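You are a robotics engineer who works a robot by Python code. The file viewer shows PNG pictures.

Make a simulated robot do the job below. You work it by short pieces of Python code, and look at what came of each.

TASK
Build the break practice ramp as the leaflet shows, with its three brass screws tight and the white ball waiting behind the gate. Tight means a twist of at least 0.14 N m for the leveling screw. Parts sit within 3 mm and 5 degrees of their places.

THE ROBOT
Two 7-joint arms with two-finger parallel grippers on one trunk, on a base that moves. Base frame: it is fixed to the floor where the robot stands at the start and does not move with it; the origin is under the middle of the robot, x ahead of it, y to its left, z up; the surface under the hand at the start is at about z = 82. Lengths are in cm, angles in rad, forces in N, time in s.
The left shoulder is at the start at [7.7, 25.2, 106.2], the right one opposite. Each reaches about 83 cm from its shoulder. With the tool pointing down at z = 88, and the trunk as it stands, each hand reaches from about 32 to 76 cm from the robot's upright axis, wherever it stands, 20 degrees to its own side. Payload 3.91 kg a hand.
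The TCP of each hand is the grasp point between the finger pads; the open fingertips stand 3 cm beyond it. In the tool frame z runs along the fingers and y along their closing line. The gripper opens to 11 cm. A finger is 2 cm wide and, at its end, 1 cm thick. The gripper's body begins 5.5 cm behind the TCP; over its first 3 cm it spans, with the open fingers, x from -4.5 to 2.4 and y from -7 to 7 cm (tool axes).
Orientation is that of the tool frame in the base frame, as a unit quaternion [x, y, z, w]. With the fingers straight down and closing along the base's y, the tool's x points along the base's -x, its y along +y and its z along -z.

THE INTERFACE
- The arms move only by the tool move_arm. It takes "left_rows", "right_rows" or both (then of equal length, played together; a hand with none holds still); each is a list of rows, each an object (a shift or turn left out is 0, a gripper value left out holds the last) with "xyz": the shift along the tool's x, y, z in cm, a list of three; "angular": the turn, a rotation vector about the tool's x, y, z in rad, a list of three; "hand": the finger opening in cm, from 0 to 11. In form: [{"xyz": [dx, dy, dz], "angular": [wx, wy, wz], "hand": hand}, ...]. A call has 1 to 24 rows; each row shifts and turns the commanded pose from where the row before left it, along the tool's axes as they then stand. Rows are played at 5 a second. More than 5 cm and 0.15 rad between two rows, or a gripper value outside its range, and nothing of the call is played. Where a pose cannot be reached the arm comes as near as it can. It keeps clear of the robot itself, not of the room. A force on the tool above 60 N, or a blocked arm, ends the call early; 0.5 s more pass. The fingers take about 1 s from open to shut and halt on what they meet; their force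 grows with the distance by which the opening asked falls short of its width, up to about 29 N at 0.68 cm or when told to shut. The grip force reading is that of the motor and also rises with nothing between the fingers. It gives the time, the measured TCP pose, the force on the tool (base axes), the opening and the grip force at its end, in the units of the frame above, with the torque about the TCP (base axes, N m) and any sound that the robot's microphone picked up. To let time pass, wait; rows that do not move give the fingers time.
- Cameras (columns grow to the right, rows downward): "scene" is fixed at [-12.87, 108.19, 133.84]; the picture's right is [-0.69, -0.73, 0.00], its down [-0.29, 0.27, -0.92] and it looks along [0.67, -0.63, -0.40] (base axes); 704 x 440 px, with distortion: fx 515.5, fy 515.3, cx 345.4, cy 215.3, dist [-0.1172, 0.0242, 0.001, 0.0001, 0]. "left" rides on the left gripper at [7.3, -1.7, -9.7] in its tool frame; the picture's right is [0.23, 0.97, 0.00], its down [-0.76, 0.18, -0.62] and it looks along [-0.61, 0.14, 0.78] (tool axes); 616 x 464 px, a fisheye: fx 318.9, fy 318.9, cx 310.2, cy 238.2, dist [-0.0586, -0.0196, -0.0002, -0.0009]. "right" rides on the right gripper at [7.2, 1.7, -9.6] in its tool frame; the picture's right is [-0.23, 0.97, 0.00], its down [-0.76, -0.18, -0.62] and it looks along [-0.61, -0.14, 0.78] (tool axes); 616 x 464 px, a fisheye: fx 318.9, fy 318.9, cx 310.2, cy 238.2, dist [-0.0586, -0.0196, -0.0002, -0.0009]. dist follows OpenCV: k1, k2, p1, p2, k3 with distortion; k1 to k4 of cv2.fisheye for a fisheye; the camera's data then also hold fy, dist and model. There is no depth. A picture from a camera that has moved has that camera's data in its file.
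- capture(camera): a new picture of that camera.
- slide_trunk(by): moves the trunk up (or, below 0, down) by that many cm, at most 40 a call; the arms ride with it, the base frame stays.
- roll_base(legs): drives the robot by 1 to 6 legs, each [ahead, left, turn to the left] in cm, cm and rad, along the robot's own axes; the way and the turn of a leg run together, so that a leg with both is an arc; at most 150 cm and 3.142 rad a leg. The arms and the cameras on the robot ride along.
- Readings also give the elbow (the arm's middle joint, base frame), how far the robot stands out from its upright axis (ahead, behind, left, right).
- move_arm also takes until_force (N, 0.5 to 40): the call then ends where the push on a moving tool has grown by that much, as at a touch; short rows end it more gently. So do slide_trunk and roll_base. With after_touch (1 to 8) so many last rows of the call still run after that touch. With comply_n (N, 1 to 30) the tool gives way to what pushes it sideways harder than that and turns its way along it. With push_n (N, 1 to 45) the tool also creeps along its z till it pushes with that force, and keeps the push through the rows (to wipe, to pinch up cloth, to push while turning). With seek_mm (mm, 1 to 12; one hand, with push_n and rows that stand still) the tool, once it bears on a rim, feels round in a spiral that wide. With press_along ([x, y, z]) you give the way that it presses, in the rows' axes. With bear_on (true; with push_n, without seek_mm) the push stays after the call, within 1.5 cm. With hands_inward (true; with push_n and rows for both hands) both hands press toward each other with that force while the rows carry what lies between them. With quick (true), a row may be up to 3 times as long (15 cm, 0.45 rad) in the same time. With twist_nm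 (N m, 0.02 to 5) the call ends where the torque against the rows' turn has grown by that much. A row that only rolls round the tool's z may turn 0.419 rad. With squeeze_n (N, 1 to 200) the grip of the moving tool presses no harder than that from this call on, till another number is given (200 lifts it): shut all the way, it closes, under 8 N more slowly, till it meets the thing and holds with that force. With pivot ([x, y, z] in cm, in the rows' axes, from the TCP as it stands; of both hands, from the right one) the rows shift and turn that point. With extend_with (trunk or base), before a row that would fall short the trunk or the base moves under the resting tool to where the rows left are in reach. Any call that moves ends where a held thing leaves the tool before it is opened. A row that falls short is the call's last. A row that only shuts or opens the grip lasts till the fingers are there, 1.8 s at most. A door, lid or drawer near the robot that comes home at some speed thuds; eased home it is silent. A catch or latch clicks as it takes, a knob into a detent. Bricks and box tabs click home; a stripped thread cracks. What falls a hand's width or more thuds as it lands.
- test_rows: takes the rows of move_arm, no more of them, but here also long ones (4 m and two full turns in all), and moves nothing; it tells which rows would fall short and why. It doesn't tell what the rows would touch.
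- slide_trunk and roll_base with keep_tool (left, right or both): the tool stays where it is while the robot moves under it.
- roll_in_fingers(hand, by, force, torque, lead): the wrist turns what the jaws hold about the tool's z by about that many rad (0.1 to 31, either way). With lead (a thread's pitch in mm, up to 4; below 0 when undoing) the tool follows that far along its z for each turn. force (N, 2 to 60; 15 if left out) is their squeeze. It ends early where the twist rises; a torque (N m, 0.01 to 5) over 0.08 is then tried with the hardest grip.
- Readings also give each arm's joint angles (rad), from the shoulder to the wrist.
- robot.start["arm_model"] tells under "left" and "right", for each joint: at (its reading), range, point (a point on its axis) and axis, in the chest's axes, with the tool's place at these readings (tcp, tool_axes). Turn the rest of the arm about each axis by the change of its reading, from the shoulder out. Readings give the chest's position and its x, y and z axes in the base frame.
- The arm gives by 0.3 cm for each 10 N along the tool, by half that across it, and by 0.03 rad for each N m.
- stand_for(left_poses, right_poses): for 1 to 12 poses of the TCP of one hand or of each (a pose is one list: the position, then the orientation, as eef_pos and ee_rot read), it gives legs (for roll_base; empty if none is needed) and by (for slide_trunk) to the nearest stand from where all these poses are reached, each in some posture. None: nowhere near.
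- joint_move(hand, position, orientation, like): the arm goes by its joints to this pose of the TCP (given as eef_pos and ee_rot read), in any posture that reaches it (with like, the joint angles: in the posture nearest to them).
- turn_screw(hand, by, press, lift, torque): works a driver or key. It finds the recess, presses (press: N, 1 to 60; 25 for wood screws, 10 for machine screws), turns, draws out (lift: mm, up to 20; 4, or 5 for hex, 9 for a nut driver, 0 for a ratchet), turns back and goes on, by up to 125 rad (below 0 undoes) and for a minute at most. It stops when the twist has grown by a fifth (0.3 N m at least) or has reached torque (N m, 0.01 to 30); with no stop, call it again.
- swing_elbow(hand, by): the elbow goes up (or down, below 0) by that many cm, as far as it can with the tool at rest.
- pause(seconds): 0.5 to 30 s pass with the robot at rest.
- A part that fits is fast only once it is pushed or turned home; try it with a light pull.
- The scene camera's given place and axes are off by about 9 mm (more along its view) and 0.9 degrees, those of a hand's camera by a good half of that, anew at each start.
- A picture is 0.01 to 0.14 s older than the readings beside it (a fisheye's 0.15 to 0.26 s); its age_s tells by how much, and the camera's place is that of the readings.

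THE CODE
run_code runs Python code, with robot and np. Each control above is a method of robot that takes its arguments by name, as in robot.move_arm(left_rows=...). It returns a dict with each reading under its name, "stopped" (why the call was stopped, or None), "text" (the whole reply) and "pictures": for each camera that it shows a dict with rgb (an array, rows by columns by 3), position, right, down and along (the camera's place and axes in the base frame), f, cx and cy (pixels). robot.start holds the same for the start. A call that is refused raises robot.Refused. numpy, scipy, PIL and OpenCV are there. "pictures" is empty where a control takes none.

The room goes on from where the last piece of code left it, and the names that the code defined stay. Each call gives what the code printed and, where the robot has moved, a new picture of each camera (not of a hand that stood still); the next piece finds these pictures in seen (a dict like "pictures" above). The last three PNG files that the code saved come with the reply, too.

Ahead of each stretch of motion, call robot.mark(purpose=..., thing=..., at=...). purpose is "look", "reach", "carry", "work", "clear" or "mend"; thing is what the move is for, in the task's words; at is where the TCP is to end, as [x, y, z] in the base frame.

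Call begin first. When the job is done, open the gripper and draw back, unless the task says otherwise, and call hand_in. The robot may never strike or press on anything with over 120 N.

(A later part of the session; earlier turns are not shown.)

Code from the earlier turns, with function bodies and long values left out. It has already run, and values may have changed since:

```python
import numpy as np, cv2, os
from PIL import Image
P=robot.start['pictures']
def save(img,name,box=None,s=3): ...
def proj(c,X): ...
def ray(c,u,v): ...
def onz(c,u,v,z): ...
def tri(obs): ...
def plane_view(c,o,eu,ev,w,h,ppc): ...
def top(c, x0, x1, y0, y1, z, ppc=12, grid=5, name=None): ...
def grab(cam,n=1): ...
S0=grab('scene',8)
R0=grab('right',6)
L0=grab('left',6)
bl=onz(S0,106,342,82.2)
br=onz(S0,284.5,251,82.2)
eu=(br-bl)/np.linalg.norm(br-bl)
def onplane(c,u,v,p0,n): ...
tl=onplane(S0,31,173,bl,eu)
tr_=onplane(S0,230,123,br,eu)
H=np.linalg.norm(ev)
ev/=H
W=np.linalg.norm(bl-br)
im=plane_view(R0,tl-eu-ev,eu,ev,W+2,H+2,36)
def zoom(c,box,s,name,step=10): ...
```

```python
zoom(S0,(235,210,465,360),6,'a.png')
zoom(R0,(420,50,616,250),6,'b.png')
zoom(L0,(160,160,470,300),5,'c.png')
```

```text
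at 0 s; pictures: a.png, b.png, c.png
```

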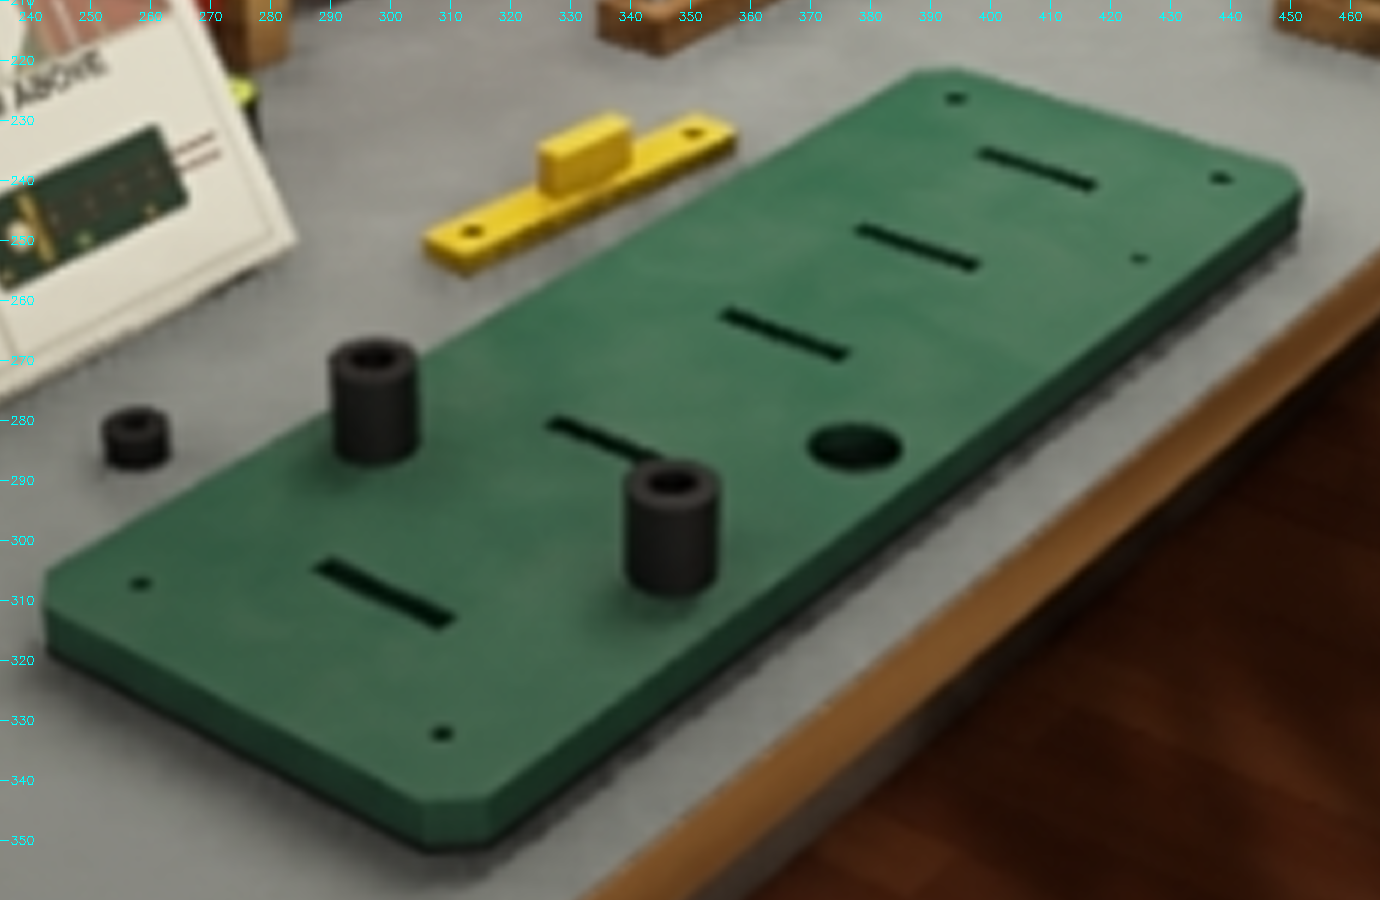

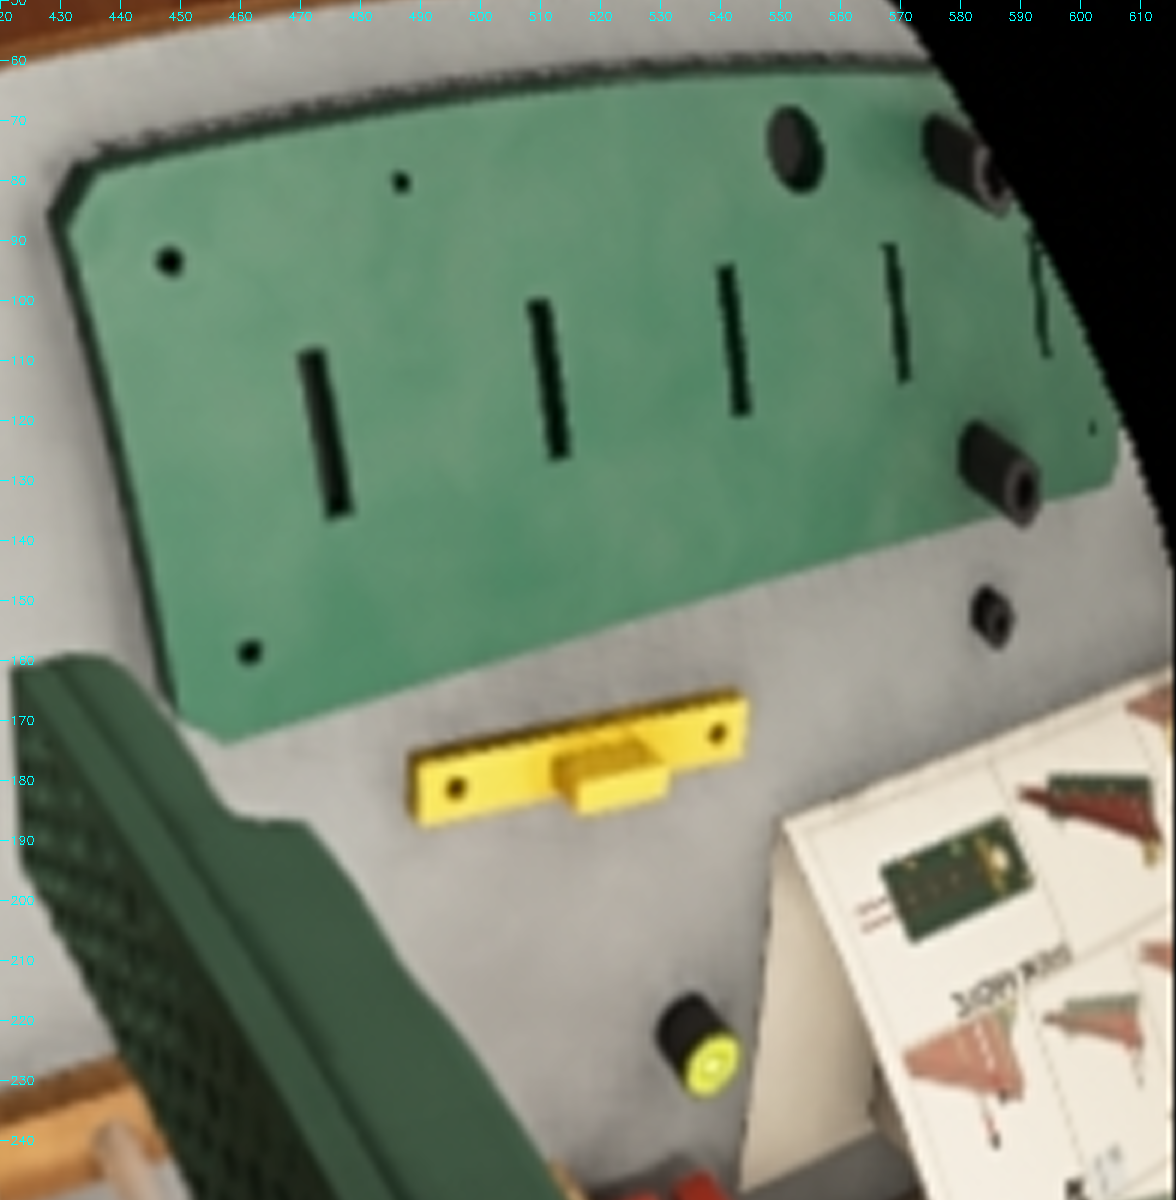

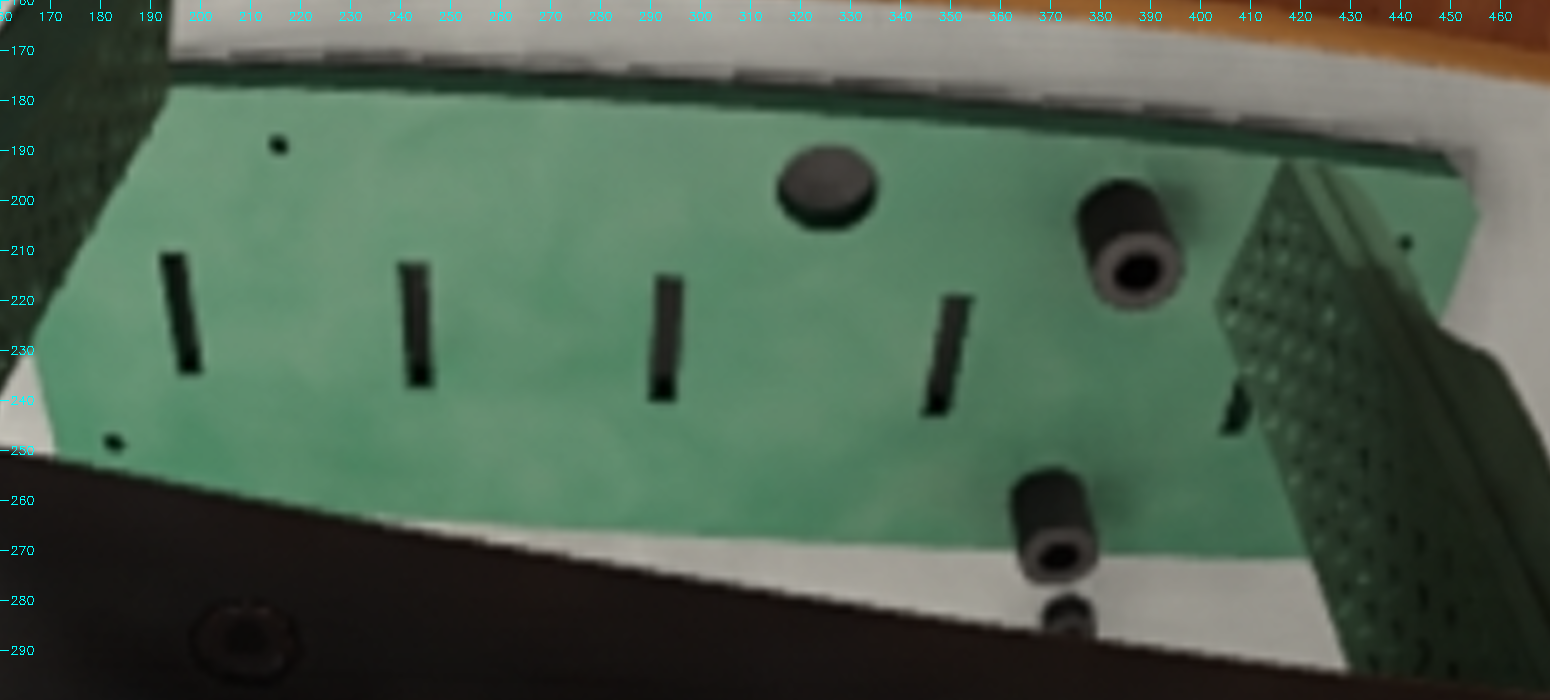

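```python
def Z(x0,y0,s,px,py): return (x0+px/s,y0+py/s)
a_=lambda x,y:Z(235,210,6,x,y); b_=lambda x,y:Z(420,50,6,x,y); c_=lambda x,y:Z(160,160,5,x,y)
d_=lambda x,y:Z(240,135,8,x,y); e_=lambda x,y:Z(220,110,6,x,y); f_=lambda x,y:Z(430,150,12,x,y)
O={}
O['hA']={'S0':a_(140,583),'R0':b_(1092,428)}   # far-left screw hole
O['hB']={'S0':a_(441,733),'L0':c_(1405,243)}   # near-left screw hole
O['hC']={'S0':a_(1139,258),'R0':b_(401,182),'L0':c_(278,145)}
O['pF']={'S0':a_(955,98),'R0':b_(250,652),'L0':c_(113,442)}
O['pN']={'S0':a_(1220,178),'R0':b_(169,261)}
O['s5']={'S0':a_(1037,169),'R0':b_(326,433),'L0':c_(181,314)}
O['s4']={'S0':a_(917,248),'R0':b_(549,379),'L0':c_(417,325)}
O['s3']={'S0':a_(785,335),'R0':b_(733,340),'L0':c_(666,338)}
O['s2']={'R0':b_(897,312),'L0':c_(946,355)}
O['s1']={'S0':a_(384,593),'R0':b_(1039,296)}
O['vh']={'S0':a_(855,447),'R0':b_(795,149),'L0':c_(827,188)}
O['kF']={'S0':a_(374,358),'R0':b_(1022,489),'L0':c_(1058,555)}
O['kN']={'S0':a_(672,482),'L0':c_(1137,271)}
O['gL']={'S0':a_(472,231),'R0':b_(717,733)}
O['gR']={'S0':a_(693,133),'R0':b_(456,788)}
O['col1']={'S0':a_(136,422),'R0':b_(996,622)}
O['vial']={'S0':d_(278,718),'R0':b_(712,1064)}
O['sc1']={'S0':d_(1202,372),'R0':e_(865,953)}
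O['sc2']={'S0':d_(1280,333),'R0':e_(711,999)}
O['sc3']={'S0':d_(1355,299),'R0':e_(559,1043)}
O['pin1']={'S0':d_(1030,347),'R0':e_(1207,946)}
O['pin2']={'S0':d_(1120,305),'R0':e_(1043,997)}
O['rib3n']={'S0':f_(565,478),'R0':e_(633,252)}
O['rib3f']={'S0':f_(308,425),'R0':e_(724,460)}
O['rib1n']={'S0':f_(650,200),'R0':e_(481,415)}
O['rib2n']={'S0':f_(775,240),'R0':e_(189,468)}
O['rib4n']={'S0':f_(822,398),'R0':e_(91,425)}
V={'S0':S0,'R0':R0,'L0':L0}
A=np.radians(8.5)
def toT(p,A=A):
    return np.array([p[0]*np.cos(A)+p[1]*np.sin(A),-p[0]*np.sin(A)+p[1]*np.cos(A),p[2]])
PT={}
for k,o in O.items():
    X,res=tri([(V[n],*uv) for n,uv in o.items()]);PT[k]=X
    print(k,X.round(2),toT(X).round(2),[tuple(r) for r in res])
for n,uv,z in [('ball',(170.5,325.5),86.5),('col2',(129.5,350),83.5),('blockL',d_(305,690),82),('blockR',d_(800,455),82),('railtip',d_(1145,287),82),('post1',d_(836,597),84),('post2',d_(935,550),84)]:
    X=onz(S0,*uv,z);print(n,X.round(1),toT(X).round(1))
for k,uv,base in [('post1top',d_(837,124),onz(S0,*d_(836,597),84))]:
    print(k,onplane(S0,*uv,base,np.array([S0['along'][0],S0['along'][1],0])))
```

```text
hA [52.68 66.76 83.17] [61.97 58.24 83.17] [(np.float64(1.3), np.float64(1.4)), (np.float64(0.7), np.float64(1.4))]
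hB [41.26 64.79 82.96] [50.38 57.98 82.96] [(np.float64(1.6), np.float64(1.4)), (np.float64(0.2), np.float64(2.1))]
hC [45.72 29.34 83.37] [49.55 22.26 83.37] [(np.float64(0.3), np.float64(0.0)), (np.float64(-0.9), np.float64(-1.1)), (np.float64(0.6), np.float64(1.7))]
pF [59.06 23.87 83.42] [61.94 14.87 83.42] [(np.float64(0.8), np.float64(0.1)), (np.float64(-0.9), np.float64(-0.4)), (np.float64(1.2), np.float64(1.5))]
pN [47.77 22.16 83.43] [50.52 14.85 83.43] [(np.float64(-0.4), np.float64(-0.3)), (np.float64(-0.4), np.float64(-0.6))]
s5 [52.79 26.42 83.39] [56.11 18.33 83.39] [(np.float64(0.6), np.float64(0.1)), (np.float64(-0.9), np.float64(-0.8)), (np.float64(0.9), np.float64(1.7))]
s4 [51.61 34.34 83.27] [56.12 26.33 83.27] [(np.float64(0.8), np.float64(0.4)), (np.float64(-0.6), np.float64(-0.5)), (np.float64(0.7), np.float64(1.8))]
s3 [50.38 42.25 83.21] [56.07 34.34 83.21] [(np.float64(0.9), np.float64(0.6)), (np.float64(-0.4), np.float64(-0.3)), (np.float64(0.6), np.float64(1.8))]
s2 [48.82 51.01 83.26] [55.82 43.24 83.26] [(np.float64(-0.5), np.float64(-0.7)), (np.float64(0.2), np.float64(1.0))]
s1 [47.51 61.85 83.23] [56.13 54.15 83.23] [(np.float64(0.9), np.float64(0.8)), (np.float64(0.5), np.float64(0.9))]
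vh [43.82 45.8  83.19] [50.1  38.82 83.19] [(np.float64(1.0), np.float64(0.5)), (np.float64(-0.4), np.float64(-0.3)), (np.float64(0.6), np.float64(1.8))]
kF [54.11 56.55 86.14] [61.88 47.93 86.14] [(np.float64(1.9), np.float64(1.6)), (np.float64(0.0), np.float64(0.9)), (np.float64(0.9), np.float64(1.7))]
kN [42.73 54.75 86.08] [50.35 47.84 86.08] [(np.float64(1.3), np.float64(1.2)), (np.float64(0.2), np.float64(2.1))]
gL [64.89 43.79 82.24] [70.65 33.71 82.24] [(np.float64(0.7), np.float64(0.8)), (np.float64(0.5), np.float64(1.1))]
gR [65.39 32.17 82.36] [69.43 22.15 82.36] [(np.float64(0.4), np.float64(0.4)), (np.float64(0.3), np.float64(0.7))]
col1 [61.65 60.72 82.24] [69.94 50.94 82.24] [(np.float64(1.4), np.float64(1.6)), (np.float64(0.8), np.float64(1.7))]
vial [77.48 44.98 84.19] [83.28 33.04 84.19] [(np.float64(0.6), np.float64(0.7)), (np.float64(0.4), np.float64(0.9))]
sc1 [77.67  4.84 85.13] [77.53 -6.69 85.13] [(np.float64(0.2), np.float64(0.1)), (np.float64(0.1), np.float64(0.3))]
sc2 [78.37 -0.13 85.23] [ 77.49 -11.72  85.23] [(np.float64(0.1), np.float64(0.1)), (np.float64(0.1), np.float64(0.2))]
sc3 [79.15 -5.19 85.23] [ 77.51 -16.83  85.23] [(np.float64(-0.0), np.float64(-0.1)), (np.float64(-0.1), np.float64(-0.1))]
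pin1 [76.43 14.89 88.75] [77.79  3.43 88.75] [(np.float64(0.2), np.float64(0.2)), (np.float64(0.2), np.float64(0.4))]
pin2 [77.1   9.8  88.87] [77.7  -1.7  88.87] [(np.float64(0.2), np.float64(0.2)), (np.float64(0.2), np.float64(0.4))]
rib3n [51.42  2.49 89.41] [51.23 -5.14 89.41] [(np.float64(-1.3), np.float64(-0.7)), (np.float64(-1.6), np.float64(-2.3))]
rib3f [57.04  3.48 89.29] [56.93 -4.99 89.29] [(np.float64(-0.8), np.float64(-0.6)), (np.float64(-1.0), np.float64(-1.5))]
rib1n [51.97 -0.77 94.59] [51.29 -8.44 94.59] [(np.float64(-1.0), np.float64(-0.6)), (np.float64(-1.4), np.float64(-2.1))]
rib2n [52.9  -7.52 92.  ] [ 51.21 -15.25  92.  ] [(np.float64(-1.4), np.float64(-0.7)), (np.float64(-1.9), np.float64(-2.5))]
rib4n [ 53.38 -11.06  87.37] [ 51.16 -18.82  87.37] [(np.float64(-1.8), np.float64(-0.7)), (np.float64(-2.1), np.float64(-2.7))]
ball [54.  82.6 86.5] [65.6 73.8 86.5]
col2 [56.5 88.9 83.5] [69.  79.6 83.5]
blockL [83.1 40.2 82. ] [88.1 27.4 82. ]
blockR [87.5 15.1 82. ] [88.8  2.  82. ]
railtip [91.9 -7.7 82. ] [ 89.7 -21.2  82. ]
post1 [73.7 26.4 84. ] [76.8 15.2 84. ]
post2 [74.3 21.4 84. ] [76.7 10.2 84. ]
post1top [73.65326631 26.36547062 99.33653997]
at 0 s; pictures: none, as the robot has not moved
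```

```python
from scipy.spatial.transform import Rotation as Ro, Slerp
from scipy.optimize import least_squares
AM=robot.start['arm_model']
def Rz(a):return Ro.from_rotvec([0,0,a]).as_matrix()
def Rx(a):return Ro.from_rotvec([a,0,0]).as_matrix()
def Ry(a):return Ro.from_rotvec([0,a,0]).as_matrix()
RT=Rz(A)
def W(p):return RT@np.array(p,float)
def T(p):return RT.T@np.array(p,float)
RD=np.diag([-1.,1,-1])
def ori(psi=0,tilt=0):
    # table frame; psi: yaw in degrees; tilt: fingers lean away from the camera side (deg)
    return Rz(np.radians(psi))@Ry(-np.radians(tilt))@RD
def rod(ax,a):
    K=np.array([[0,-ax[2],ax[1]],[ax[2],0,-ax[0]],[-ax[1],ax[0],0]]);return np.eye(3)+np.sin(a)*K+(1-np.cos(a))*K@K
def fk(h,q):
    m=AM[h];R=np.eye(3);t=np.zeros(3);pts=[];axs=[]
    for i in range(7):
        p=np.array(m['point'][i]);ax=np.array(m['axis'][i]);ax=ax/np.linalg.norm(ax)
        pts.append(R@p+t);axs.append(R@ax)
        Ri=rod(ax,q[i]-m['at'][i]);t=t+R@(p-Ri@p);R=R@Ri
    return R@np.array(m['tcp'])+t,R@np.array(m['tool_axes']).T,np.array(pts),np.array(axs)
st=robot.start
Cp=np.array(st['chest position']);Ca=np.array(st['chest axes']).T
for h in('left','right'):
    p,R,pts,_=fk(h,st[h+'_joint angles']);print(Cp+Ca@p,(Ca@R).round(2),Cp+Ca@pts[3])
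def ik(h,p,R,q0,n=60):
    rg=np.array(AM[h]['range']);q=np.array(q0,float);mid=rg.mean(1);half=(rg[:,1]-rg[:,0])/2
    for it in range(n):
        pp,RR,pts,axs=fk(h,q)
        e=np.r_[(p-pp)/20,Ro.from_matrix(R@RR.T).as_rotvec()]
        J=np.vstack([np.cross(axs,pp-pts).T/20,axs.T])
        Jp=J.T@np.linalg.inv(J@J.T+1e-3*np.eye(6))
        g=-((q-mid)/half)**5*0.15
        dq=Jp@e+(np.eye(7)-Jp@J)@g*(it<n-10)
        s=np.abs(dq).max();dq*=min(1,0.3/max(s,1e-9))
        q=np.clip(q+dq,rg[:,0],rg[:,1])
    pp,RR,pts,axs=fk(h,q)
    err=np.linalg.norm(p-pp)+20*np.linalg.norm(Ro.from_matrix(R@RR.T).as_rotvec())
    return q,err,np.minimum(q-rg[:,0],rg[:,1]-q).min(),pts
def rel(stand,p,R):
    # stand: X',Y',heading(deg) in the table frame -> pose in the robot's own frame
    Rb=Rz(np.radians(stand[2]));return Rb.T@(np.array(p,float)-[stand[0],stand[1],0]),Rb.T@R
tR={'sc3':([77.5,-16.8,87.3],ori(0)),'sc1':([77.5,-6.7,87.3],ori(0)),'hA':([62,58,87],ori(20)),'hB':([50.4,58,87],ori(20)),'hC':([50,22,87],ori(0)),
 'vial':([83,33,86],ori(45,25)),'rib4':([54,-18.8,88],ori(0)),'s1':([56,54,95],ori(0)),'s1hi':([56,54,102],ori(0)),'rail':([93,17,92],ori(90)),'railhi':([93,17,103],ori(90)),'railp':([56,38,94],ori(90)),'post':([77.6,13.4,96],ori(0)),'kN':([50.3,48,103],ori(0))}
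for stand in [(18,30,0),(18,36,0),(18,36,15),(20,32,15),(22,36,10),(16,34,25)]:
    print(stand)
    for k,(p,R) in tR.items():
        pr,Rr=rel(stand,p,R)
        q,err,mg,pts=ik('right',Ca.T@(pr-Cp),Ca.T@Rr,st['right_joint angles'])
        print('  ',k,round(err,1),round(mg,2),q.round(1),(Cp+Ca@pts[3]).round(0))
```

```text
[ 27.33791006  39.32671894 113.77314387] [[-1. -0.  0.]
 [-0.  1.  0.]
 [-0.  0. -1.]] [  0.62004252  52.2997006  124.30166417]
[ 42.99956728   2.66476373 117.25240957] [[-1.  0.  0.]
 [ 0.  1. -0.]
 [-0. -0. -1.]] [ 36.96926609 -24.08910689 122.11761666]
(18, 30, 0)
   sc3 0.0 0.1 [ 2.1  1.  -1.6  1.2 -1.6  1.6 -2.9] [ 29. -51. 106.]
   sc1 0.0 0.37 [ 2.1  0.9 -1.6  1.4 -1.6  1.6 -2.6] [ 31. -49. 106.]
   hA 21.7 0.0 [ 2.1 -0.4 -1.6  0.7 -1.5  1.6 -2.2] [ 37. -10. 106.]
   hB 15.9 0.0 [ 2.2 -0.4 -1.6  1.1 -1.5  1.5 -1.8] [ 37. -10. 107.]
   hC 0.0 0.15 [ 2.2  0.5 -1.7  2.4 -1.5  1.5 -1.3] [ 38. -38. 109.]
   vial 0.0 0.14 [ 2.1  0.2 -1.6  1.2 -1.7  1.1 -2.9] [ 41. -27. 105.]
   rib4 0.0 0.28 [ 1.6  1.7 -1.1  2.1 -1.5  1.5 -2.7] [  7. -59. 108.]
   s1 6.9 0.0 [ 2.4 -0.4 -1.6  1.1 -1.3  1.6 -1.6] [ 36. -10. 114.]
   s1hi 7.9 0.0 [ 2.6 -0.4 -1.5  1.  -1.2  1.6 -1.6] [ 34. -10. 118.]
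   rail 34.1 0.0 [ 2.2 -0.2 -1.5  0.  -1.6  1.6 -3. ] [ 40. -17. 109.]
   railhi 32.1 0.0 [ 2.4 -0.  -1.5  0.3 -1.6  1.8 -3. ] [ 40. -21. 114.]
   railp 0.0 0.04 [ 2.3  0.  -1.5  1.8 -1.4  1.6 -3. ] [ 40. -23. 112.]
   post 0.0 0.36 [ 2.3  0.5 -1.6  1.4 -1.4  1.6 -2.3] [ 38. -38. 112.]
   kN 0.0 0.1 [ 2.6 -0.3 -1.5  1.4 -1.2  1.6 -1.4] [ 35. -13. 120.]
(18, 36, 0)
   sc3 1.9 0.0 [ 2.1  1.  -1.6  1.  -1.6  1.6 -3. ] [ 29. -51. 106.]
   sc1 0.0 0.21 [ 2.1  0.9 -1.6  1.3 -1.6  1.6 -2.8] [ 30. -50. 106.]
   hA 4.3 0.0 [ 2.2 -0.4 -1.6  1.  -1.5  1.5 -2.1] [ 37. -10. 107.]
   hB 2.4 0.0 [ 2.2 -0.4 -1.6  1.4 -1.5  1.5 -1.7] [ 37. -10. 108.]
   hC 0.0 0.04 [ 2.2  0.7 -1.6  2.5 -1.6  1.5 -1.4] [ 35. -45. 108.]
   vial 0.0 0.1 [ 2.1  0.3 -1.6  1.3 -1.7  1.1 -2.9] [ 40. -33. 105.]
   rib4 0.0 0.08 [ 1.6  1.7 -1.1  1.9 -1.5  1.5 -2.9] [  5. -59. 109.]
   s1 0.0 0.11 [ 2.4 -0.3 -1.6  1.4 -1.3  1.5 -1.5] [ 38. -13. 114.]
   s1hi 0.0 0.1 [ 2.5 -0.3 -1.5  1.3 -1.2  1.6 -1.5] [ 36. -13. 118.]
   rail 31.1 0.0 [ 2.2  0.1 -1.5  0.5 -1.6  1.6 -3. ] [ 41. -27. 108.]
   railhi 32.4 0.0 [ 2.4  0.1 -1.5  0.5 -1.6  1.8 -3. ] [ 40. -27. 114.]
   railp 0.0 0.04 [ 2.3  0.2 -1.5  1.9 -1.4  1.6 -3. ] [ 40. -29. 111.]
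   post 0.0 0.34 [ 2.3  0.6 -1.6  1.4 -1.4  1.7 -2.4] [ 36. -42. 112.]
   kN 0.0 0.28 [ 2.5 -0.1 -1.4  1.7 -1.2  1.6 -1.3] [ 37. -18. 120.]
(18, 36, 15)
   sc3 1.1 0.0 [ 1.9  1.5 -1.3  1.3 -1.6  1.6 -3. ] [ 14. -58. 105.]
   sc1 0.0 0.25 [ 1.9  1.4 -1.3  1.6 -1.6  1.6 -2.7] [ 16. -58. 105.]
   hA 0.0 0.33 [ 2.2 -0.1 -1.7  1.4 -1.5  1.5 -1.8] [ 41. -20. 108.]
   hB 0.0 0.26 [ 2.2 -0.1 -1.7  1.6 -1.5  1.5 -1.5] [ 40. -18. 109.]
   hC 9.9 0.0 [ 2.1  1.1 -1.5  2.5 -1.6  1.6 -1.3] [ 26. -53. 106.]
   vial 0.0 0.29 [ 2.1  0.8 -1.6  1.7 -1.8  1.1 -2.7] [ 34. -46. 105.]
   rib4 1.2 0.0 [ 1.8  2.2 -1.4  2.  -1.5  1.4 -3. ] [ -9. -54. 112.]
   s1 0.0 0.43 [ 2.4  0.  -1.6  1.7 -1.3  1.5 -1.3] [ 40. -23. 114.]
   s1hi 0.0 0.39 [ 2.5  0.  -1.5  1.6 -1.2  1.6 -1.3] [ 39. -23. 118.]
   rail 24.8 0.0 [ 2.2  0.6 -1.6  0.8 -1.6  1.7 -3. ] [ 37. -41. 108.]
   railhi 27.0 0.0 [ 2.4  0.5 -1.5  0.6 -1.6  1.8 -3. ] [ 38. -38. 114.]
   railp 0.0 0.24 [ 2.3  0.5 -1.5  2.2 -1.4  1.6 -2.8] [ 38. -39. 111.]
   post 0.0 0.26 [ 2.3  1.1 -1.5  1.7 -1.5  1.7 -2.2] [ 26. -53. 109.]
   kN 0.0 0.39 [ 2.5  0.1 -1.4  1.9 -1.1  1.6 -1.1] [ 38. -27. 119.]
(20, 32, 15)
   sc3 0.0 0.1 [ 1.8  1.5 -1.2  1.5 -1.6  1.6 -2.9] [ 12. -58. 106.]
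   sc1 0.0 0.4 [ 1.9  1.4 -1.3  1.7 -1.6  1.6 -2.6] [ 15. -58. 105.]
   hA 0.0 0.2 [ 2.2 -0.2 -1.7  1.2 -1.5  1.5 -1.8] [ 40. -16. 108.]
   hB 0.0 0.13 [ 2.2 -0.3 -1.7  1.5 -1.5  1.5 -1.5] [ 39. -13. 109.]
   hC 9.4 0.0 [ 2.2  0.9 -1.6  2.5 -1.6  1.5 -1. ] [ 32. -48. 107.]
   vial 0.0 0.41 [ 2.1  0.7 -1.6  1.7 -1.8  1.1 -2.6] [ 35. -44. 105.]
   rib4 0.0 0.05 [ 1.8  2.3 -1.4  2.2 -1.4  1.3 -3. ] [-10. -53. 113.]
   s1 0.0 0.3 [ 2.4 -0.1 -1.6  1.5 -1.3  1.5 -1.2] [ 39. -19. 114.]
   s1hi 0.0 0.29 [ 2.5 -0.1 -1.5  1.5 -1.2  1.6 -1.3] [ 38. -19. 118.]
   rail 21.8 0.0 [ 2.2  0.6 -1.5  0.9 -1.6  1.7 -3. ] [ 37. -41. 108.]
   railhi 23.4 0.0 [ 2.4  0.5 -1.5  0.8 -1.6  1.8 -3. ] [ 37. -39. 114.]
   railp 0.0 0.32 [ 2.3  0.4 -1.5  2.1 -1.4  1.6 -2.7] [ 39. -34. 112.]
   post 0.0 0.28 [ 2.3  1.  -1.5  1.8 -1.4  1.7 -2.1] [ 27. -52. 110.]
   kN 0.0 0.4 [ 2.5  0.  -1.4  1.8 -1.1  1.6 -1.1] [ 38. -23. 120.]
(22, 36, 10)
   sc3 0.0 0.01 [ 1.9  1.4 -1.3  1.4 -1.6  1.6 -3. ] [ 15. -58. 105.]
   sc1 0.0 0.32 [ 2.   1.4 -1.4  1.7 -1.6  1.6 -2.7] [ 17. -57. 105.]
   hA 0.0 0.2 [ 2.2 -0.2 -1.7  1.4 -1.5  1.5 -1.8] [ 40. -16. 108.]
   hB 0.0 0.12 [ 2.2 -0.3 -1.6  1.6 -1.5  1.5 -1.4] [ 39. -13. 109.]
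   hC 12.3 0.0 [ 2.2  0.9 -1.6  2.5 -1.6  1.6 -1.1] [ 30. -50. 107.]
   vial 0.0 0.37 [ 2.1  0.7 -1.6  1.7 -1.8  1.1 -2.6] [ 36. -44. 105.]
   rib4 0.8 0.0 [ 1.8  2.2 -1.4  2.1 -1.5  1.4 -3. ] [ -8. -54. 112.]
   s1 0.0 0.3 [ 2.4 -0.1 -1.6  1.7 -1.3  1.5 -1.2] [ 39. -19. 115.]
   s1hi 0.0 0.3 [ 2.5 -0.1 -1.5  1.6 -1.2  1.6 -1.3] [ 38. -19. 119.]
   rail 22.6 0.0 [ 2.2  0.6 -1.5  1.  -1.6  1.7 -3. ] [ 37. -40. 108.]
   railhi 24.1 0.0 [ 2.4  0.5 -1.5  0.8 -1.6  1.8 -3. ] [ 38. -38. 114.]
   railp 0.0 0.31 [ 2.3  0.4 -1.5  2.2 -1.4  1.6 -2.7] [ 39. -34. 112.]
   post 0.0 0.29 [ 2.3  1.  -1.5  1.8 -1.4  1.7 -2.2] [ 28. -52. 110.]
   kN 0.0 0.41 [ 2.5  0.  -1.4  1.9 -1.1  1.6 -1. ] [ 38. -23. 120.]
(16, 34, 25)
   sc3 1.1 0.0 [ 1.7  1.7 -1.2  1.3 -1.5  1.5 -3. ] [  7. -59. 108.]
   sc1 0.0 0.26 [ 1.7  1.7 -1.2  1.6 -1.5  1.5 -2.7] [  8. -59. 107.]
   hA 0.0 0.52 [ 2.2  0.1 -1.7  1.4 -1.5  1.5 -1.7] [ 41. -26. 108.]
   hB 0.0 0.44 [ 2.2  0.  -1.7  1.7 -1.5  1.5 -1.4] [ 41. -23. 109.]
   hC 13.1 0.0 [ 2.   1.3 -1.4  2.5 -1.6  1.6 -1.2] [ 20. -56. 105.]
   vial 0.0 0.33 [ 2.   1.  -1.5  1.7 -1.8  1.1 -2.7] [ 29. -51. 104.]
   rib4 1.9 0.0 [ 1.9  2.4 -1.5  2.  -1.5  1.4 -3. ] [-15. -50. 111.]
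   s1 0.0 0.46 [ 2.4  0.2 -1.6  1.7 -1.3  1.5 -1.2] [ 40. -29. 114.]
   s1hi 0.0 0.37 [ 2.5  0.2 -1.5  1.6 -1.2  1.6 -1.2] [ 39. -29. 118.]
   rail 23.4 0.0 [ 2.2  0.8 -1.5  1.  -1.6  1.7 -3. ] [ 32. -48. 108.]
   railhi 24.9 0.0 [ 2.4  0.8 -1.6  0.8 -1.6  1.9 -3. ] [ 33. -46. 113.]
   railp 0.0 0.27 [ 2.3  0.7 -1.5  2.2 -1.4  1.6 -2.7] [ 35. -44. 110.]
   post 0.0 0.2 [ 2.2  1.3 -1.4  1.8 -1.5  1.8 -2.2] [ 20. -56. 108.]
   kN 0.0 0.37 [ 2.5  0.3 -1.5  2.  -1.1  1.6 -1. ] [ 38. -32. 119.]
at 0 s; pictures: none, as the robot has not moved
```

```python
def pose7(p,R):return [float(x) for x in np.r_[W(p),Ro.from_matrix(RT@R).as_quat()]]
ks=['sc3','hA','hB','hC','vial','rib4','s1','rail','railhi','railp','post','kN']
r=robot.stand_for(right_poses=[pose7(*tR[k]) for k in ks],left_poses=[pose7([65.6,73.8,88],ori(0)),pose7([69,79.6,86],ori(0)),pose7([56,54,101],ori(0))])
print(r['text'])
zoom(S0,(520,100,704,440),3,'a.png',20)
zoom(S0,(0,250,240,440),5,'b.png',20)
```

```text
legs: None
by: None
at 0 s; pictures: scene, a.png, b.png
```

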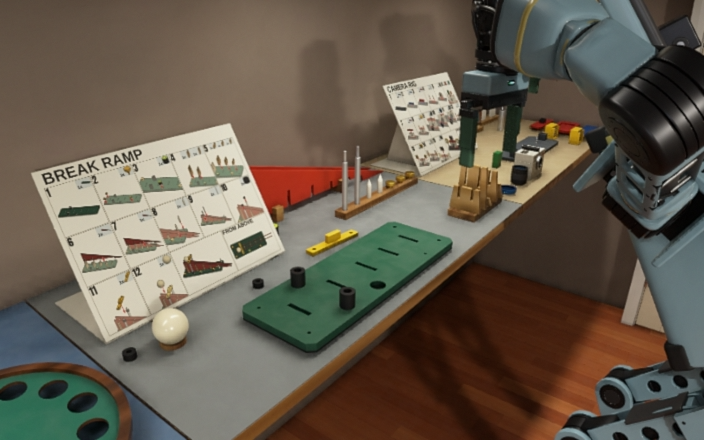

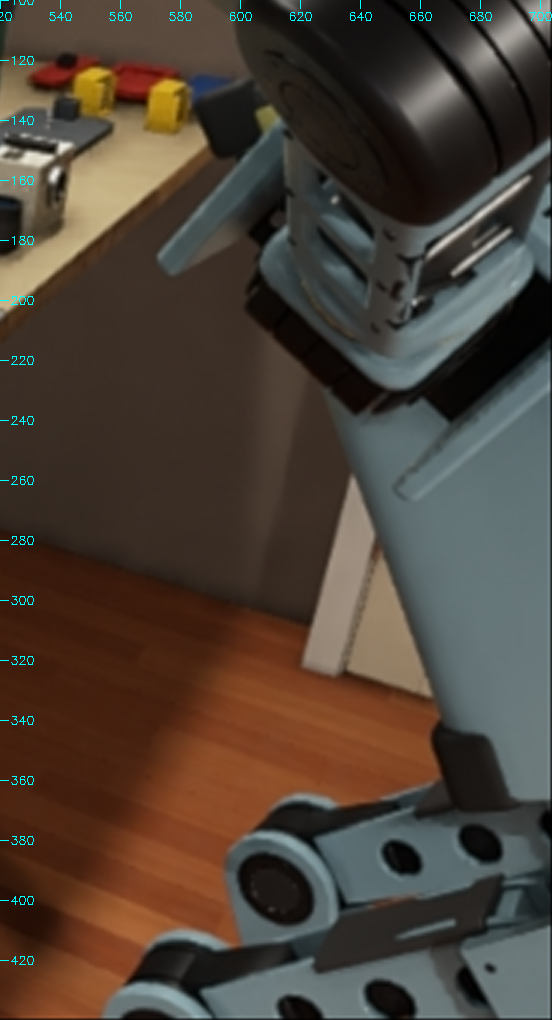

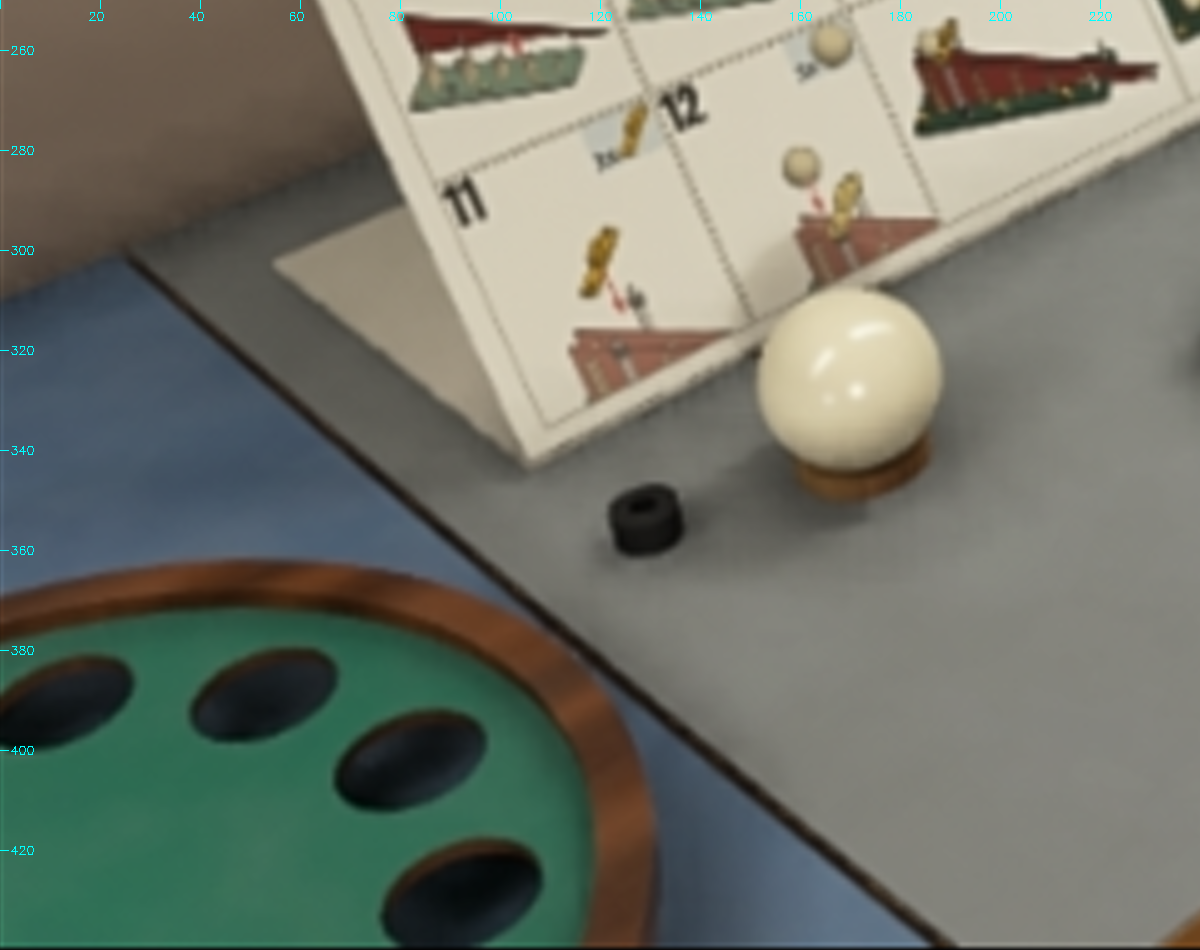

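```python
tR={'sc3':([77.5,-16.8,87.3],ori(-30)),'sc3hi':([77.5,-16.8,97],ori(-30)),'hA':([62,58,87],ori(-30)),'hB':([50.4,58,87],ori(-30)),'hC':([50,22,87],ori(-30)),
 'vial':([83,33,86],ori(45,25)),'rib4':([54,-18.8,88],ori(0)),'rib3':([54,-5,90],ori(0)),'s1':([56,54,95],ori(0)),'s5':([56,18,88],ori(0)),'rail':([93,17,92],ori(-90)),'railhi':([93,17,100],ori(-90)),'railp':([56,38,94],ori(-90)),'pN':([50.4,15,89],ori(-30)),'kN':([50.3,48,103],ori(0))}
print(list(tR))
for X in (8,11,14,17,20):
  for Y in (34,38,42):
    for hd in (0,10,20):
        out=[]
        for k,(p,R) in tR.items():
            pr,Rr=rel((X,Y,hd),p,R)
            q,err,mg,pts=ik('right',Ca.T@(pr-Cp),Ca.T@Rr,[2.2,.5,-1.6,1.5,-1.5,1.6,-1.5],40)
            out.append('%5.2f'%(mg if err<0.3 else -err))
        print(X,Y,hd,' '.join(out))
```

```text
['sc3', 'sc3hi', 'hA', 'hB', 'hC', 'vial', 'rib4', 'rib3', 's1', 's5', 'rail', 'railhi', 'railp', 'pN', 'kN']
8 34 0 -2.81 -3.59 -28.39 -8.88  0.40 -11.09  0.12  0.36 -3.14  0.47 -14.26 -15.26  0.46  0.35  0.22
8 34 10  0.18  0.06 -2.53  0.14  0.23 -3.14  0.09  0.36  0.25  0.40 -9.56 -10.60  0.45  0.18  0.36
8 34 20  0.29  0.22  0.36  0.39  0.07  0.01  0.01  0.34  0.43  0.25 -5.42 -6.48  0.42  0.04  0.35
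8 38 0 -4.54 -5.37 -8.99  0.03  0.36 -9.16  0.00  0.35  0.12  0.46 -13.90 -14.90  0.46  0.33  0.34
8 38 10 -2.01 -2.92  0.19  0.27  0.19 -3.64 -0.85  0.37  0.39  0.38 -9.30 -10.33  0.44  0.17  0.35
8 38 20  0.10  0.00  0.50  0.51  0.04 -0.84 -2.41  0.33  0.43  0.23 -5.41 -6.43  0.40  0.04  0.34
8 42 0 -6.86 -7.60  0.01  0.17  0.33 -9.06 -2.79  0.30  0.26  0.44 -13.77 -14.76  0.45  0.33  0.36
8 42 10 -4.55 -5.48  0.34  0.40  0.16 -4.49 -3.46  0.28  0.44  0.37 -9.26 -10.30  0.42  0.18  0.35
8 42 20 -3.14 -4.59  0.51  0.53  0.02 -2.05 -4.97  0.19  0.43  0.24 -5.92 -6.90  0.38  0.06  0.32
11 34 0  0.13 -0.65 -12.59 -7.33  0.30 -4.61  0.14  0.35  0.00  0.47 -11.05 -12.08  0.47  0.24  0.23
11 34 10  0.35  0.25  0.06  0.14  0.13  0.00  0.09  0.33  0.27  0.29 -6.52 -7.58  0.45  0.08  0.37
11 34 20  0.39  0.18  0.38  0.37 -1.18  0.12  0.00  0.25  0.44  0.14 -2.44 -3.50  0.43 -3.14  0.36
11 38 0 -1.61 -2.38 -7.17  0.04  0.25 -4.74  0.01  0.35  0.15  0.44 -10.69 -11.72  0.46  0.22  0.35
11 38 10  0.18  0.11  0.23  0.27  0.09 -0.96 -0.78  0.40  0.40  0.27 -6.26 -7.32  0.44  0.07  0.36
11 38 20  0.24  0.19  0.51  0.49 -3.21  0.07 -2.54  0.33  0.44  0.12 -2.71 -3.75  0.40 -3.21  0.35
11 42 0 -5.71 -4.62  0.09  0.17  0.22 -5.33 -2.42  0.32  0.28  0.42 -10.56 -11.59  0.45  0.22  0.37
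11 42 10 -3.36 -4.88  0.37  0.39  0.06 -1.97 -3.37  0.28  0.45  0.26 -6.22 -7.28  0.43  0.07  0.36
11 42 20  0.04 -0.90  0.51  0.54 -4.16  0.00 -5.06  0.19  0.44  0.13 -2.40 -3.50  0.32 -2.15  0.33
14 34 0  0.36  0.28 -14.92 -6.67  0.20 -1.23  0.15  0.34  0.03  0.36 -7.98 -9.03  0.48  0.13  0.23
14 34 10  0.42  0.23  0.11  0.13  0.04  0.11  0.09  0.23  0.27  0.19 -3.52 -4.61  0.46 -1.06  0.38
14 34 20  0.42  0.15  0.39  0.35 -6.01  0.23 -0.36  0.16  0.45  0.04  0.37 -0.42  0.41 -8.25  0.37
14 38 0  0.19  0.10 -2.24  0.04  0.15 -1.73  0.02  0.35  0.17  0.33 -7.63 -8.68  0.47  0.11  0.35
14 38 10  0.31  0.23  0.26  0.25 -0.60  0.07 -0.90  0.31  0.40  0.16 -3.24 -4.34  0.45 -1.75  0.37
14 38 20  0.32  0.15  0.52  0.46 -8.33  0.17 -2.82  0.25  0.45  0.02  0.37  0.10  0.31 -8.40  0.36
14 42 0 -1.51 -3.06  0.13  0.17  0.11 -2.55 -2.24  0.34  0.30  0.31 -7.49 -8.55  0.46  0.11  0.38
14 42 10  0.13  0.07  0.39  0.37 -2.15  0.01 -3.46  0.28  0.46  0.16 -3.21 -4.30  0.39 -1.36  0.37
14 42 20  0.16  0.11  0.52  0.55 -9.47  0.10 -5.31  0.17  0.44  0.03  0.36 -0.38  0.23 -7.29  0.34
17 34 0  0.44  0.27 -11.11 -6.73  0.10  0.07  0.15  0.24  0.04  0.25 -4.98 -6.06  0.48  0.03  0.23
17 34 10  0.42  0.20  0.13  0.11 -2.71  0.23  0.07  0.14  0.27  0.09 -0.42 -1.63  0.47 -6.09  0.39
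17 34 20  0.43  0.13  0.39  0.32 -10.81  0.33 -0.83  0.08  0.46 -3.16  0.38  0.25  0.33 -13.46  0.38
17 38 0  0.33  0.27  0.01  0.03  0.05  0.04  0.02  0.31  0.17  0.22 -4.61 -5.69  0.48  0.01  0.34
17 38 10  0.38  0.20  0.27  0.23 -5.59  0.18 -1.18  0.22  0.39  0.06  0.15 -1.35  0.39 -6.86  0.38
17 38 20  0.37  0.13  0.52  0.43 -13.53  0.26 -3.28  0.17  0.46 -4.09  0.37  0.24  0.23 -13.78  0.37
17 42 0  0.15  0.10  0.15  0.15  0.01  0.00 -2.24  0.35  0.30  0.20 -4.48 -5.56  0.47  0.01  0.39
17 42 10  0.24  0.20  0.40  0.34 -7.34  0.11 -3.70  0.27  0.47  0.05  0.15 -1.31  0.30 -6.43  0.38
17 42 20  0.23  0.13  0.53  0.54 -15.01  0.19 -5.73  0.15  0.45 -3.88  0.36  0.23  0.14 -12.62  0.36
20 34 0  0.43  0.25 -8.62 -7.39  0.01  0.20  0.14  0.15  0.05  0.15 -1.98 -3.09  0.49 -3.32  0.21
20 34 10  0.41  0.17  0.14  0.09 -7.32  0.33  0.05  0.05  0.25 -0.58  0.39  0.26  0.42 -11.16  0.38
20 34 20  0.46  0.15  0.39  0.28 -15.57  0.42 -1.48  0.00  0.46 -8.22  0.37  0.25  0.26 -18.85  0.39
20 38 0  0.41  0.25  0.03  0.02 -2.45  0.16  0.01  0.22  0.17  0.11 -1.60 -2.71  0.47 -4.55  0.33
20 38 10  0.42  0.17  0.27  0.20 -10.58  0.28 -1.62  0.14  0.37 -2.12  0.38  0.26  0.31 -12.04  0.40
20 38 20  0.41  0.14  0.51  0.39 -18.90  0.36 -3.90  0.10  0.47 -9.33  0.37  0.23  0.15 -19.39  0.38
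20 42 0  0.27  0.24  0.17  0.13 -4.60  0.10 -2.44  0.31  0.29  0.10 -1.46 -2.57  0.38 -4.60  0.40
20 42 10  0.30  0.18  0.40  0.31 -12.61  0.21 -4.10  0.24  0.48 -2.55  0.38  0.25  0.22 -11.60  0.39
20 42 20  0.28  0.13  0.53  0.49 -20.93  0.27 -6.31  0.11  0.46 -9.19  0.36  0.22  0.06 -18.05  0.32
at 0 s; pictures: none, as the robot has not moved
```

```python
print({k:v for k,v in robot.start.items() if k not in('pictures','arm_model','text')})
import pickle,time
ST=dict(robot.start)
LOG=[]
def upd(r,show=True,hs=('left','right')):
    global ST
    ST.update({k:v for k,v in r.items() if k not in('pictures',)});ST['stopped']=r.get('stopped');LOG.append(r['text'])
    if show:
        print('t',ST['time'],'stopped:',r.get('stopped'))
        for h in hs:
            p,R=cur(h);print(' ',h,'T',p.round(2),'yaw %.1f'%yaw(R),'z',R[:,2].round(3),'F',T(ST[h+'_wrist_force']).round(1),'M',T(ST[h+'_torque']).round(2),'w',ST[h+'_gripper_width'],'g',ST[h+'_grasp_force'],'q',np.round(ST[h+'_joint angles'],2),'el',T(ST[h+'_elbow']).round(0))
        known=('time:','left_','right_','trunk travel','robot x','stands out','chest ')
        for l in r['text'].split('\n'):
            if l.strip() and not l.startswith(known):print('  |',l)
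    return r
def cur(h):return T(ST[h+'_eef_pos']),RT.T@Ro.from_quat(ST[h+'_ee_rot']).as_matrix()
def yaw(R):return np.degrees(np.arctan2(-R[0,1],R[1,1]))
def base():
    x,y,hd=ST['robot x, y, heading'];p=T([x,y,0]);return p[0],p[1],np.degrees(hd-A)
def leg_to(X,Y,hd):
    x,y,h0=base();th=np.radians(hd-h0);d=(Rz(np.radians(h0)).T@np.array([X-x,Y-y,0]))[:2]
    if abs(th)>1e-4:
        Vm=np.array([[np.sin(th),-(1-np.cos(th))],[1-np.cos(th),np.sin(th)]])/th;d=np.linalg.solve(Vm,d)
    return [float(d[0]),float(d[1]),float(th)]
def mark(purpose,thing,p):robot.mark(purpose=purpose,thing=thing,at=[round(float(x),1) for x in W(p)])
lg=leg_to(11.5,35,12);print(lg)
pr=np.array([11.5,35,0])+Rz(np.radians(12))@np.array([43.09,2.94,117.23])
mark('reach','brass screws (step up to the base plate)',pr)
r=upd(robot.roll_base(legs=[lg]));print(base());print(r['text'])
```

```text
{'stopped': None, 'time': 0.0, 'left_eef_pos': [27.47, 39.34, 113.67], 'left_ee_rot': [-0.001, 1.0, -0.001, 0.001], 'left_wrist_force': [0.1, -0.8, -0.3], 'left_torque': [0.01, 0.01, -0.01], 'left_gripper_width': 10.99, 'left_grasp_force': 0.1, 'left_joint angles': [1.086, 2.178, 0.091, 2.142, 2.395, -1.777, 0.522], 'left_elbow': [1.12, 52.43, 124.36], 'right_eef_pos': [43.09, 2.75, 117.23], 'right_ee_rot': [0.0, 1.0, 0.0, 0.001], 'right_wrist_force': [-0.8, 0.3, -0.1], 'right_torque': [-0.02, 0.0, 0.0], 'right_gripper_width': 10.99, 'right_grasp_force': 0.2, 'right_joint angles': [2.601, 0.049, -1.222, 1.325, -1.168, 2.011, -1.691], 'right_elbow': [37.32, -24.13, 121.84], 'trunk travel left (down, up)': [-32.5, 18.9], 'robot x, y, heading': [0.0, -0.19, 0.001], 'stands out': [48.0, 31.1, 60.5, 31.8], 'chest position': [5.94, -0.08, 107.23], 'chest axes': [[0.8457, 0.0, -0.5337], [0.0, 1.0, 0.0], [0.5337, 0.0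, 0.8457]]}
[12.681861899061351, 34.99849145774241, 0.35679249665883755]
t 3.8 stopped: None
  left T [ 29.67  80.32 113.83] yaw 12.9 z [ 0.002  0.002 -1.   ] F [ 1.  -0.3  0.1] M [0.04 0.01 0.02] w 10.99 g 0.0 q [ 1.09  2.18  0.09  2.14  2.4  -1.78  0.52] el [  1.  87. 124.]
  right T [ 53.16  48.02 117.22] yaw 12.9 z [ 0.002  0.    -1.   ] F [-0.1 -0.3  1.8] M [-0.   -0.01  0.03] w 10.99 g 0.1 q [ 2.6   0.05 -1.22  1.32 -1.17  2.01 -1.69] el [ 53.  21. 122.]
(np.float64(11.737265597578462), np.float64(35.778113369655216), np.float64(12.699438419840458))
time: 3.8
left_eef_pos: [17.47, 83.82, 113.83]
left_ee_rot: [-0.186, 0.983, 0.001, 0.001]
left_wrist_force: [1.0, -0.2, 0.1]
left_torque: [0.04, 0.02, 0.02]
left_gripper_width: 10.99
left_grasp_force: 0.0
left_joint angles: [1.086, 2.178, 0.091, 2.142, 2.395, -1.777, 0.522]
left_elbow: [-12.29, 86.13, 124.1]
right_eef_pos: [45.48, 55.35, 117.22]
right_ee_rot: [-0.186, 0.983, 0.0, 0.001]
right_wrist_force: [-0.1, -0.3, 1.8]
right_torque: [0.0, -0.01, 0.03]
right_gripper_width: 10.99
right_grasp_force: 0.1
right_joint angles: [2.601, 0.049, -1.222, 1.325, -1.168, 2.011, -1.691]
right_elbow: [49.53, 28.23, 122.16]
trunk travel left (down, up): [-32.5, 18.9]
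robot x, y, heading: [6.32, 37.12, 0.37]
stands out: [48.0, 31.1, 60.4, 31.8]
chest position: [11.89, 39.31, 107.2]
chest axes: [[0.7874, 0.3085, -0.5337], [-0.3644, 0.9312, 0.0006], [0.4972, 0.194, 0.8457]]
at 4 s; pictures: scene, right, left
```

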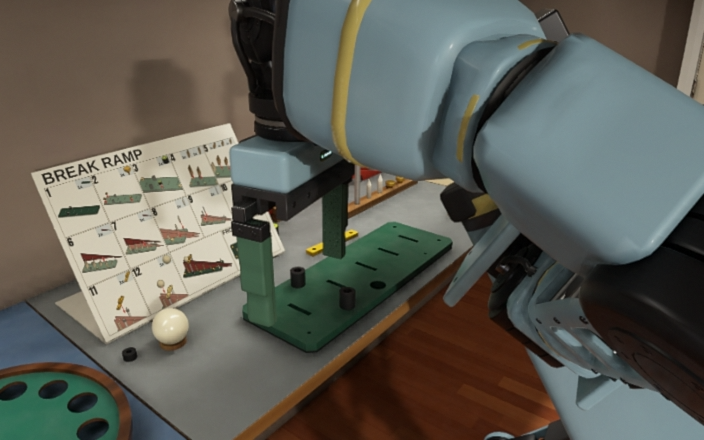

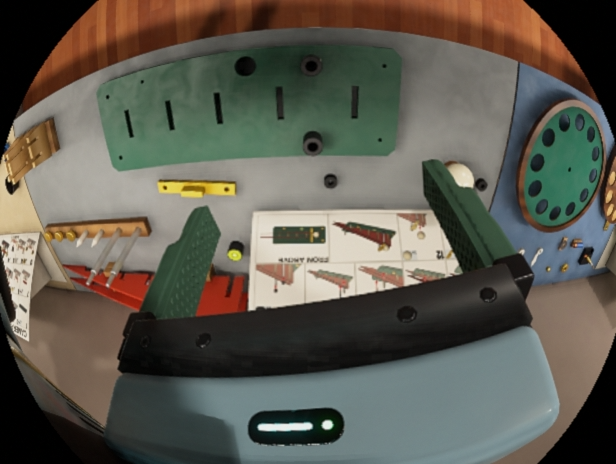

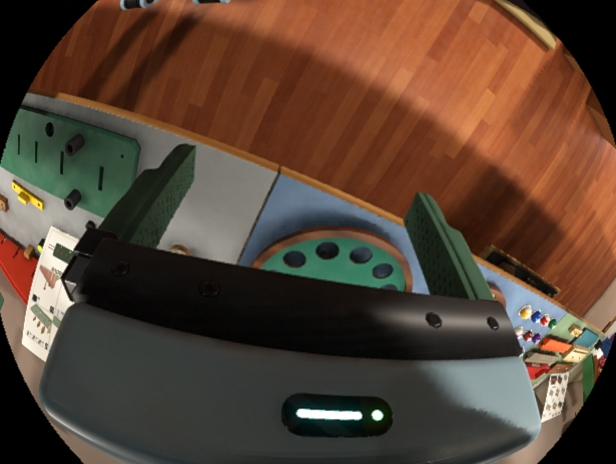

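```python
def snap(name,cam,n=4):
    c=grab(cam,n)
    if cam!='scene':
        c['tcp']=np.array(ST[cam+'_eef_pos']);c['quat']=np.array(ST[cam+'_ee_rot']);c['cam']=cam;c['w']=ST[cam+'_gripper_width']
    V[name]=c;return c
for n,cam in(('R0','right'),('L0','left')):
    V[n]['tcp']=np.array(robot.start[cam+'_eef_pos']);V[n]['quat']=np.array(robot.start[cam+'_ee_rot']);V[n]['cam']=cam
R1=snap('R1','right',6);L1=snap('L1','left',6)
print(R1['position'],seen['right']['position'],R1['along'],seen['right']['along'])
zoom(R1,(85,35,415,205),5,'a.png',20)
zoom(R1,(30,165,290,325),6,'b.png',20)
im=plane_view(R1,tl-eu-ev,eu,ev,43.98,32.3,36);Image.fromarray(im[400:]).save('c.png')
```

```text
[ 38.05  54.24 126.96] [ 38.05  54.24 126.96] [ 0.6182  0.0912 -0.7808] [ 0.6182  0.0912 -0.7808]
at 4 s; pictures: a.png, b.png, c.png
```

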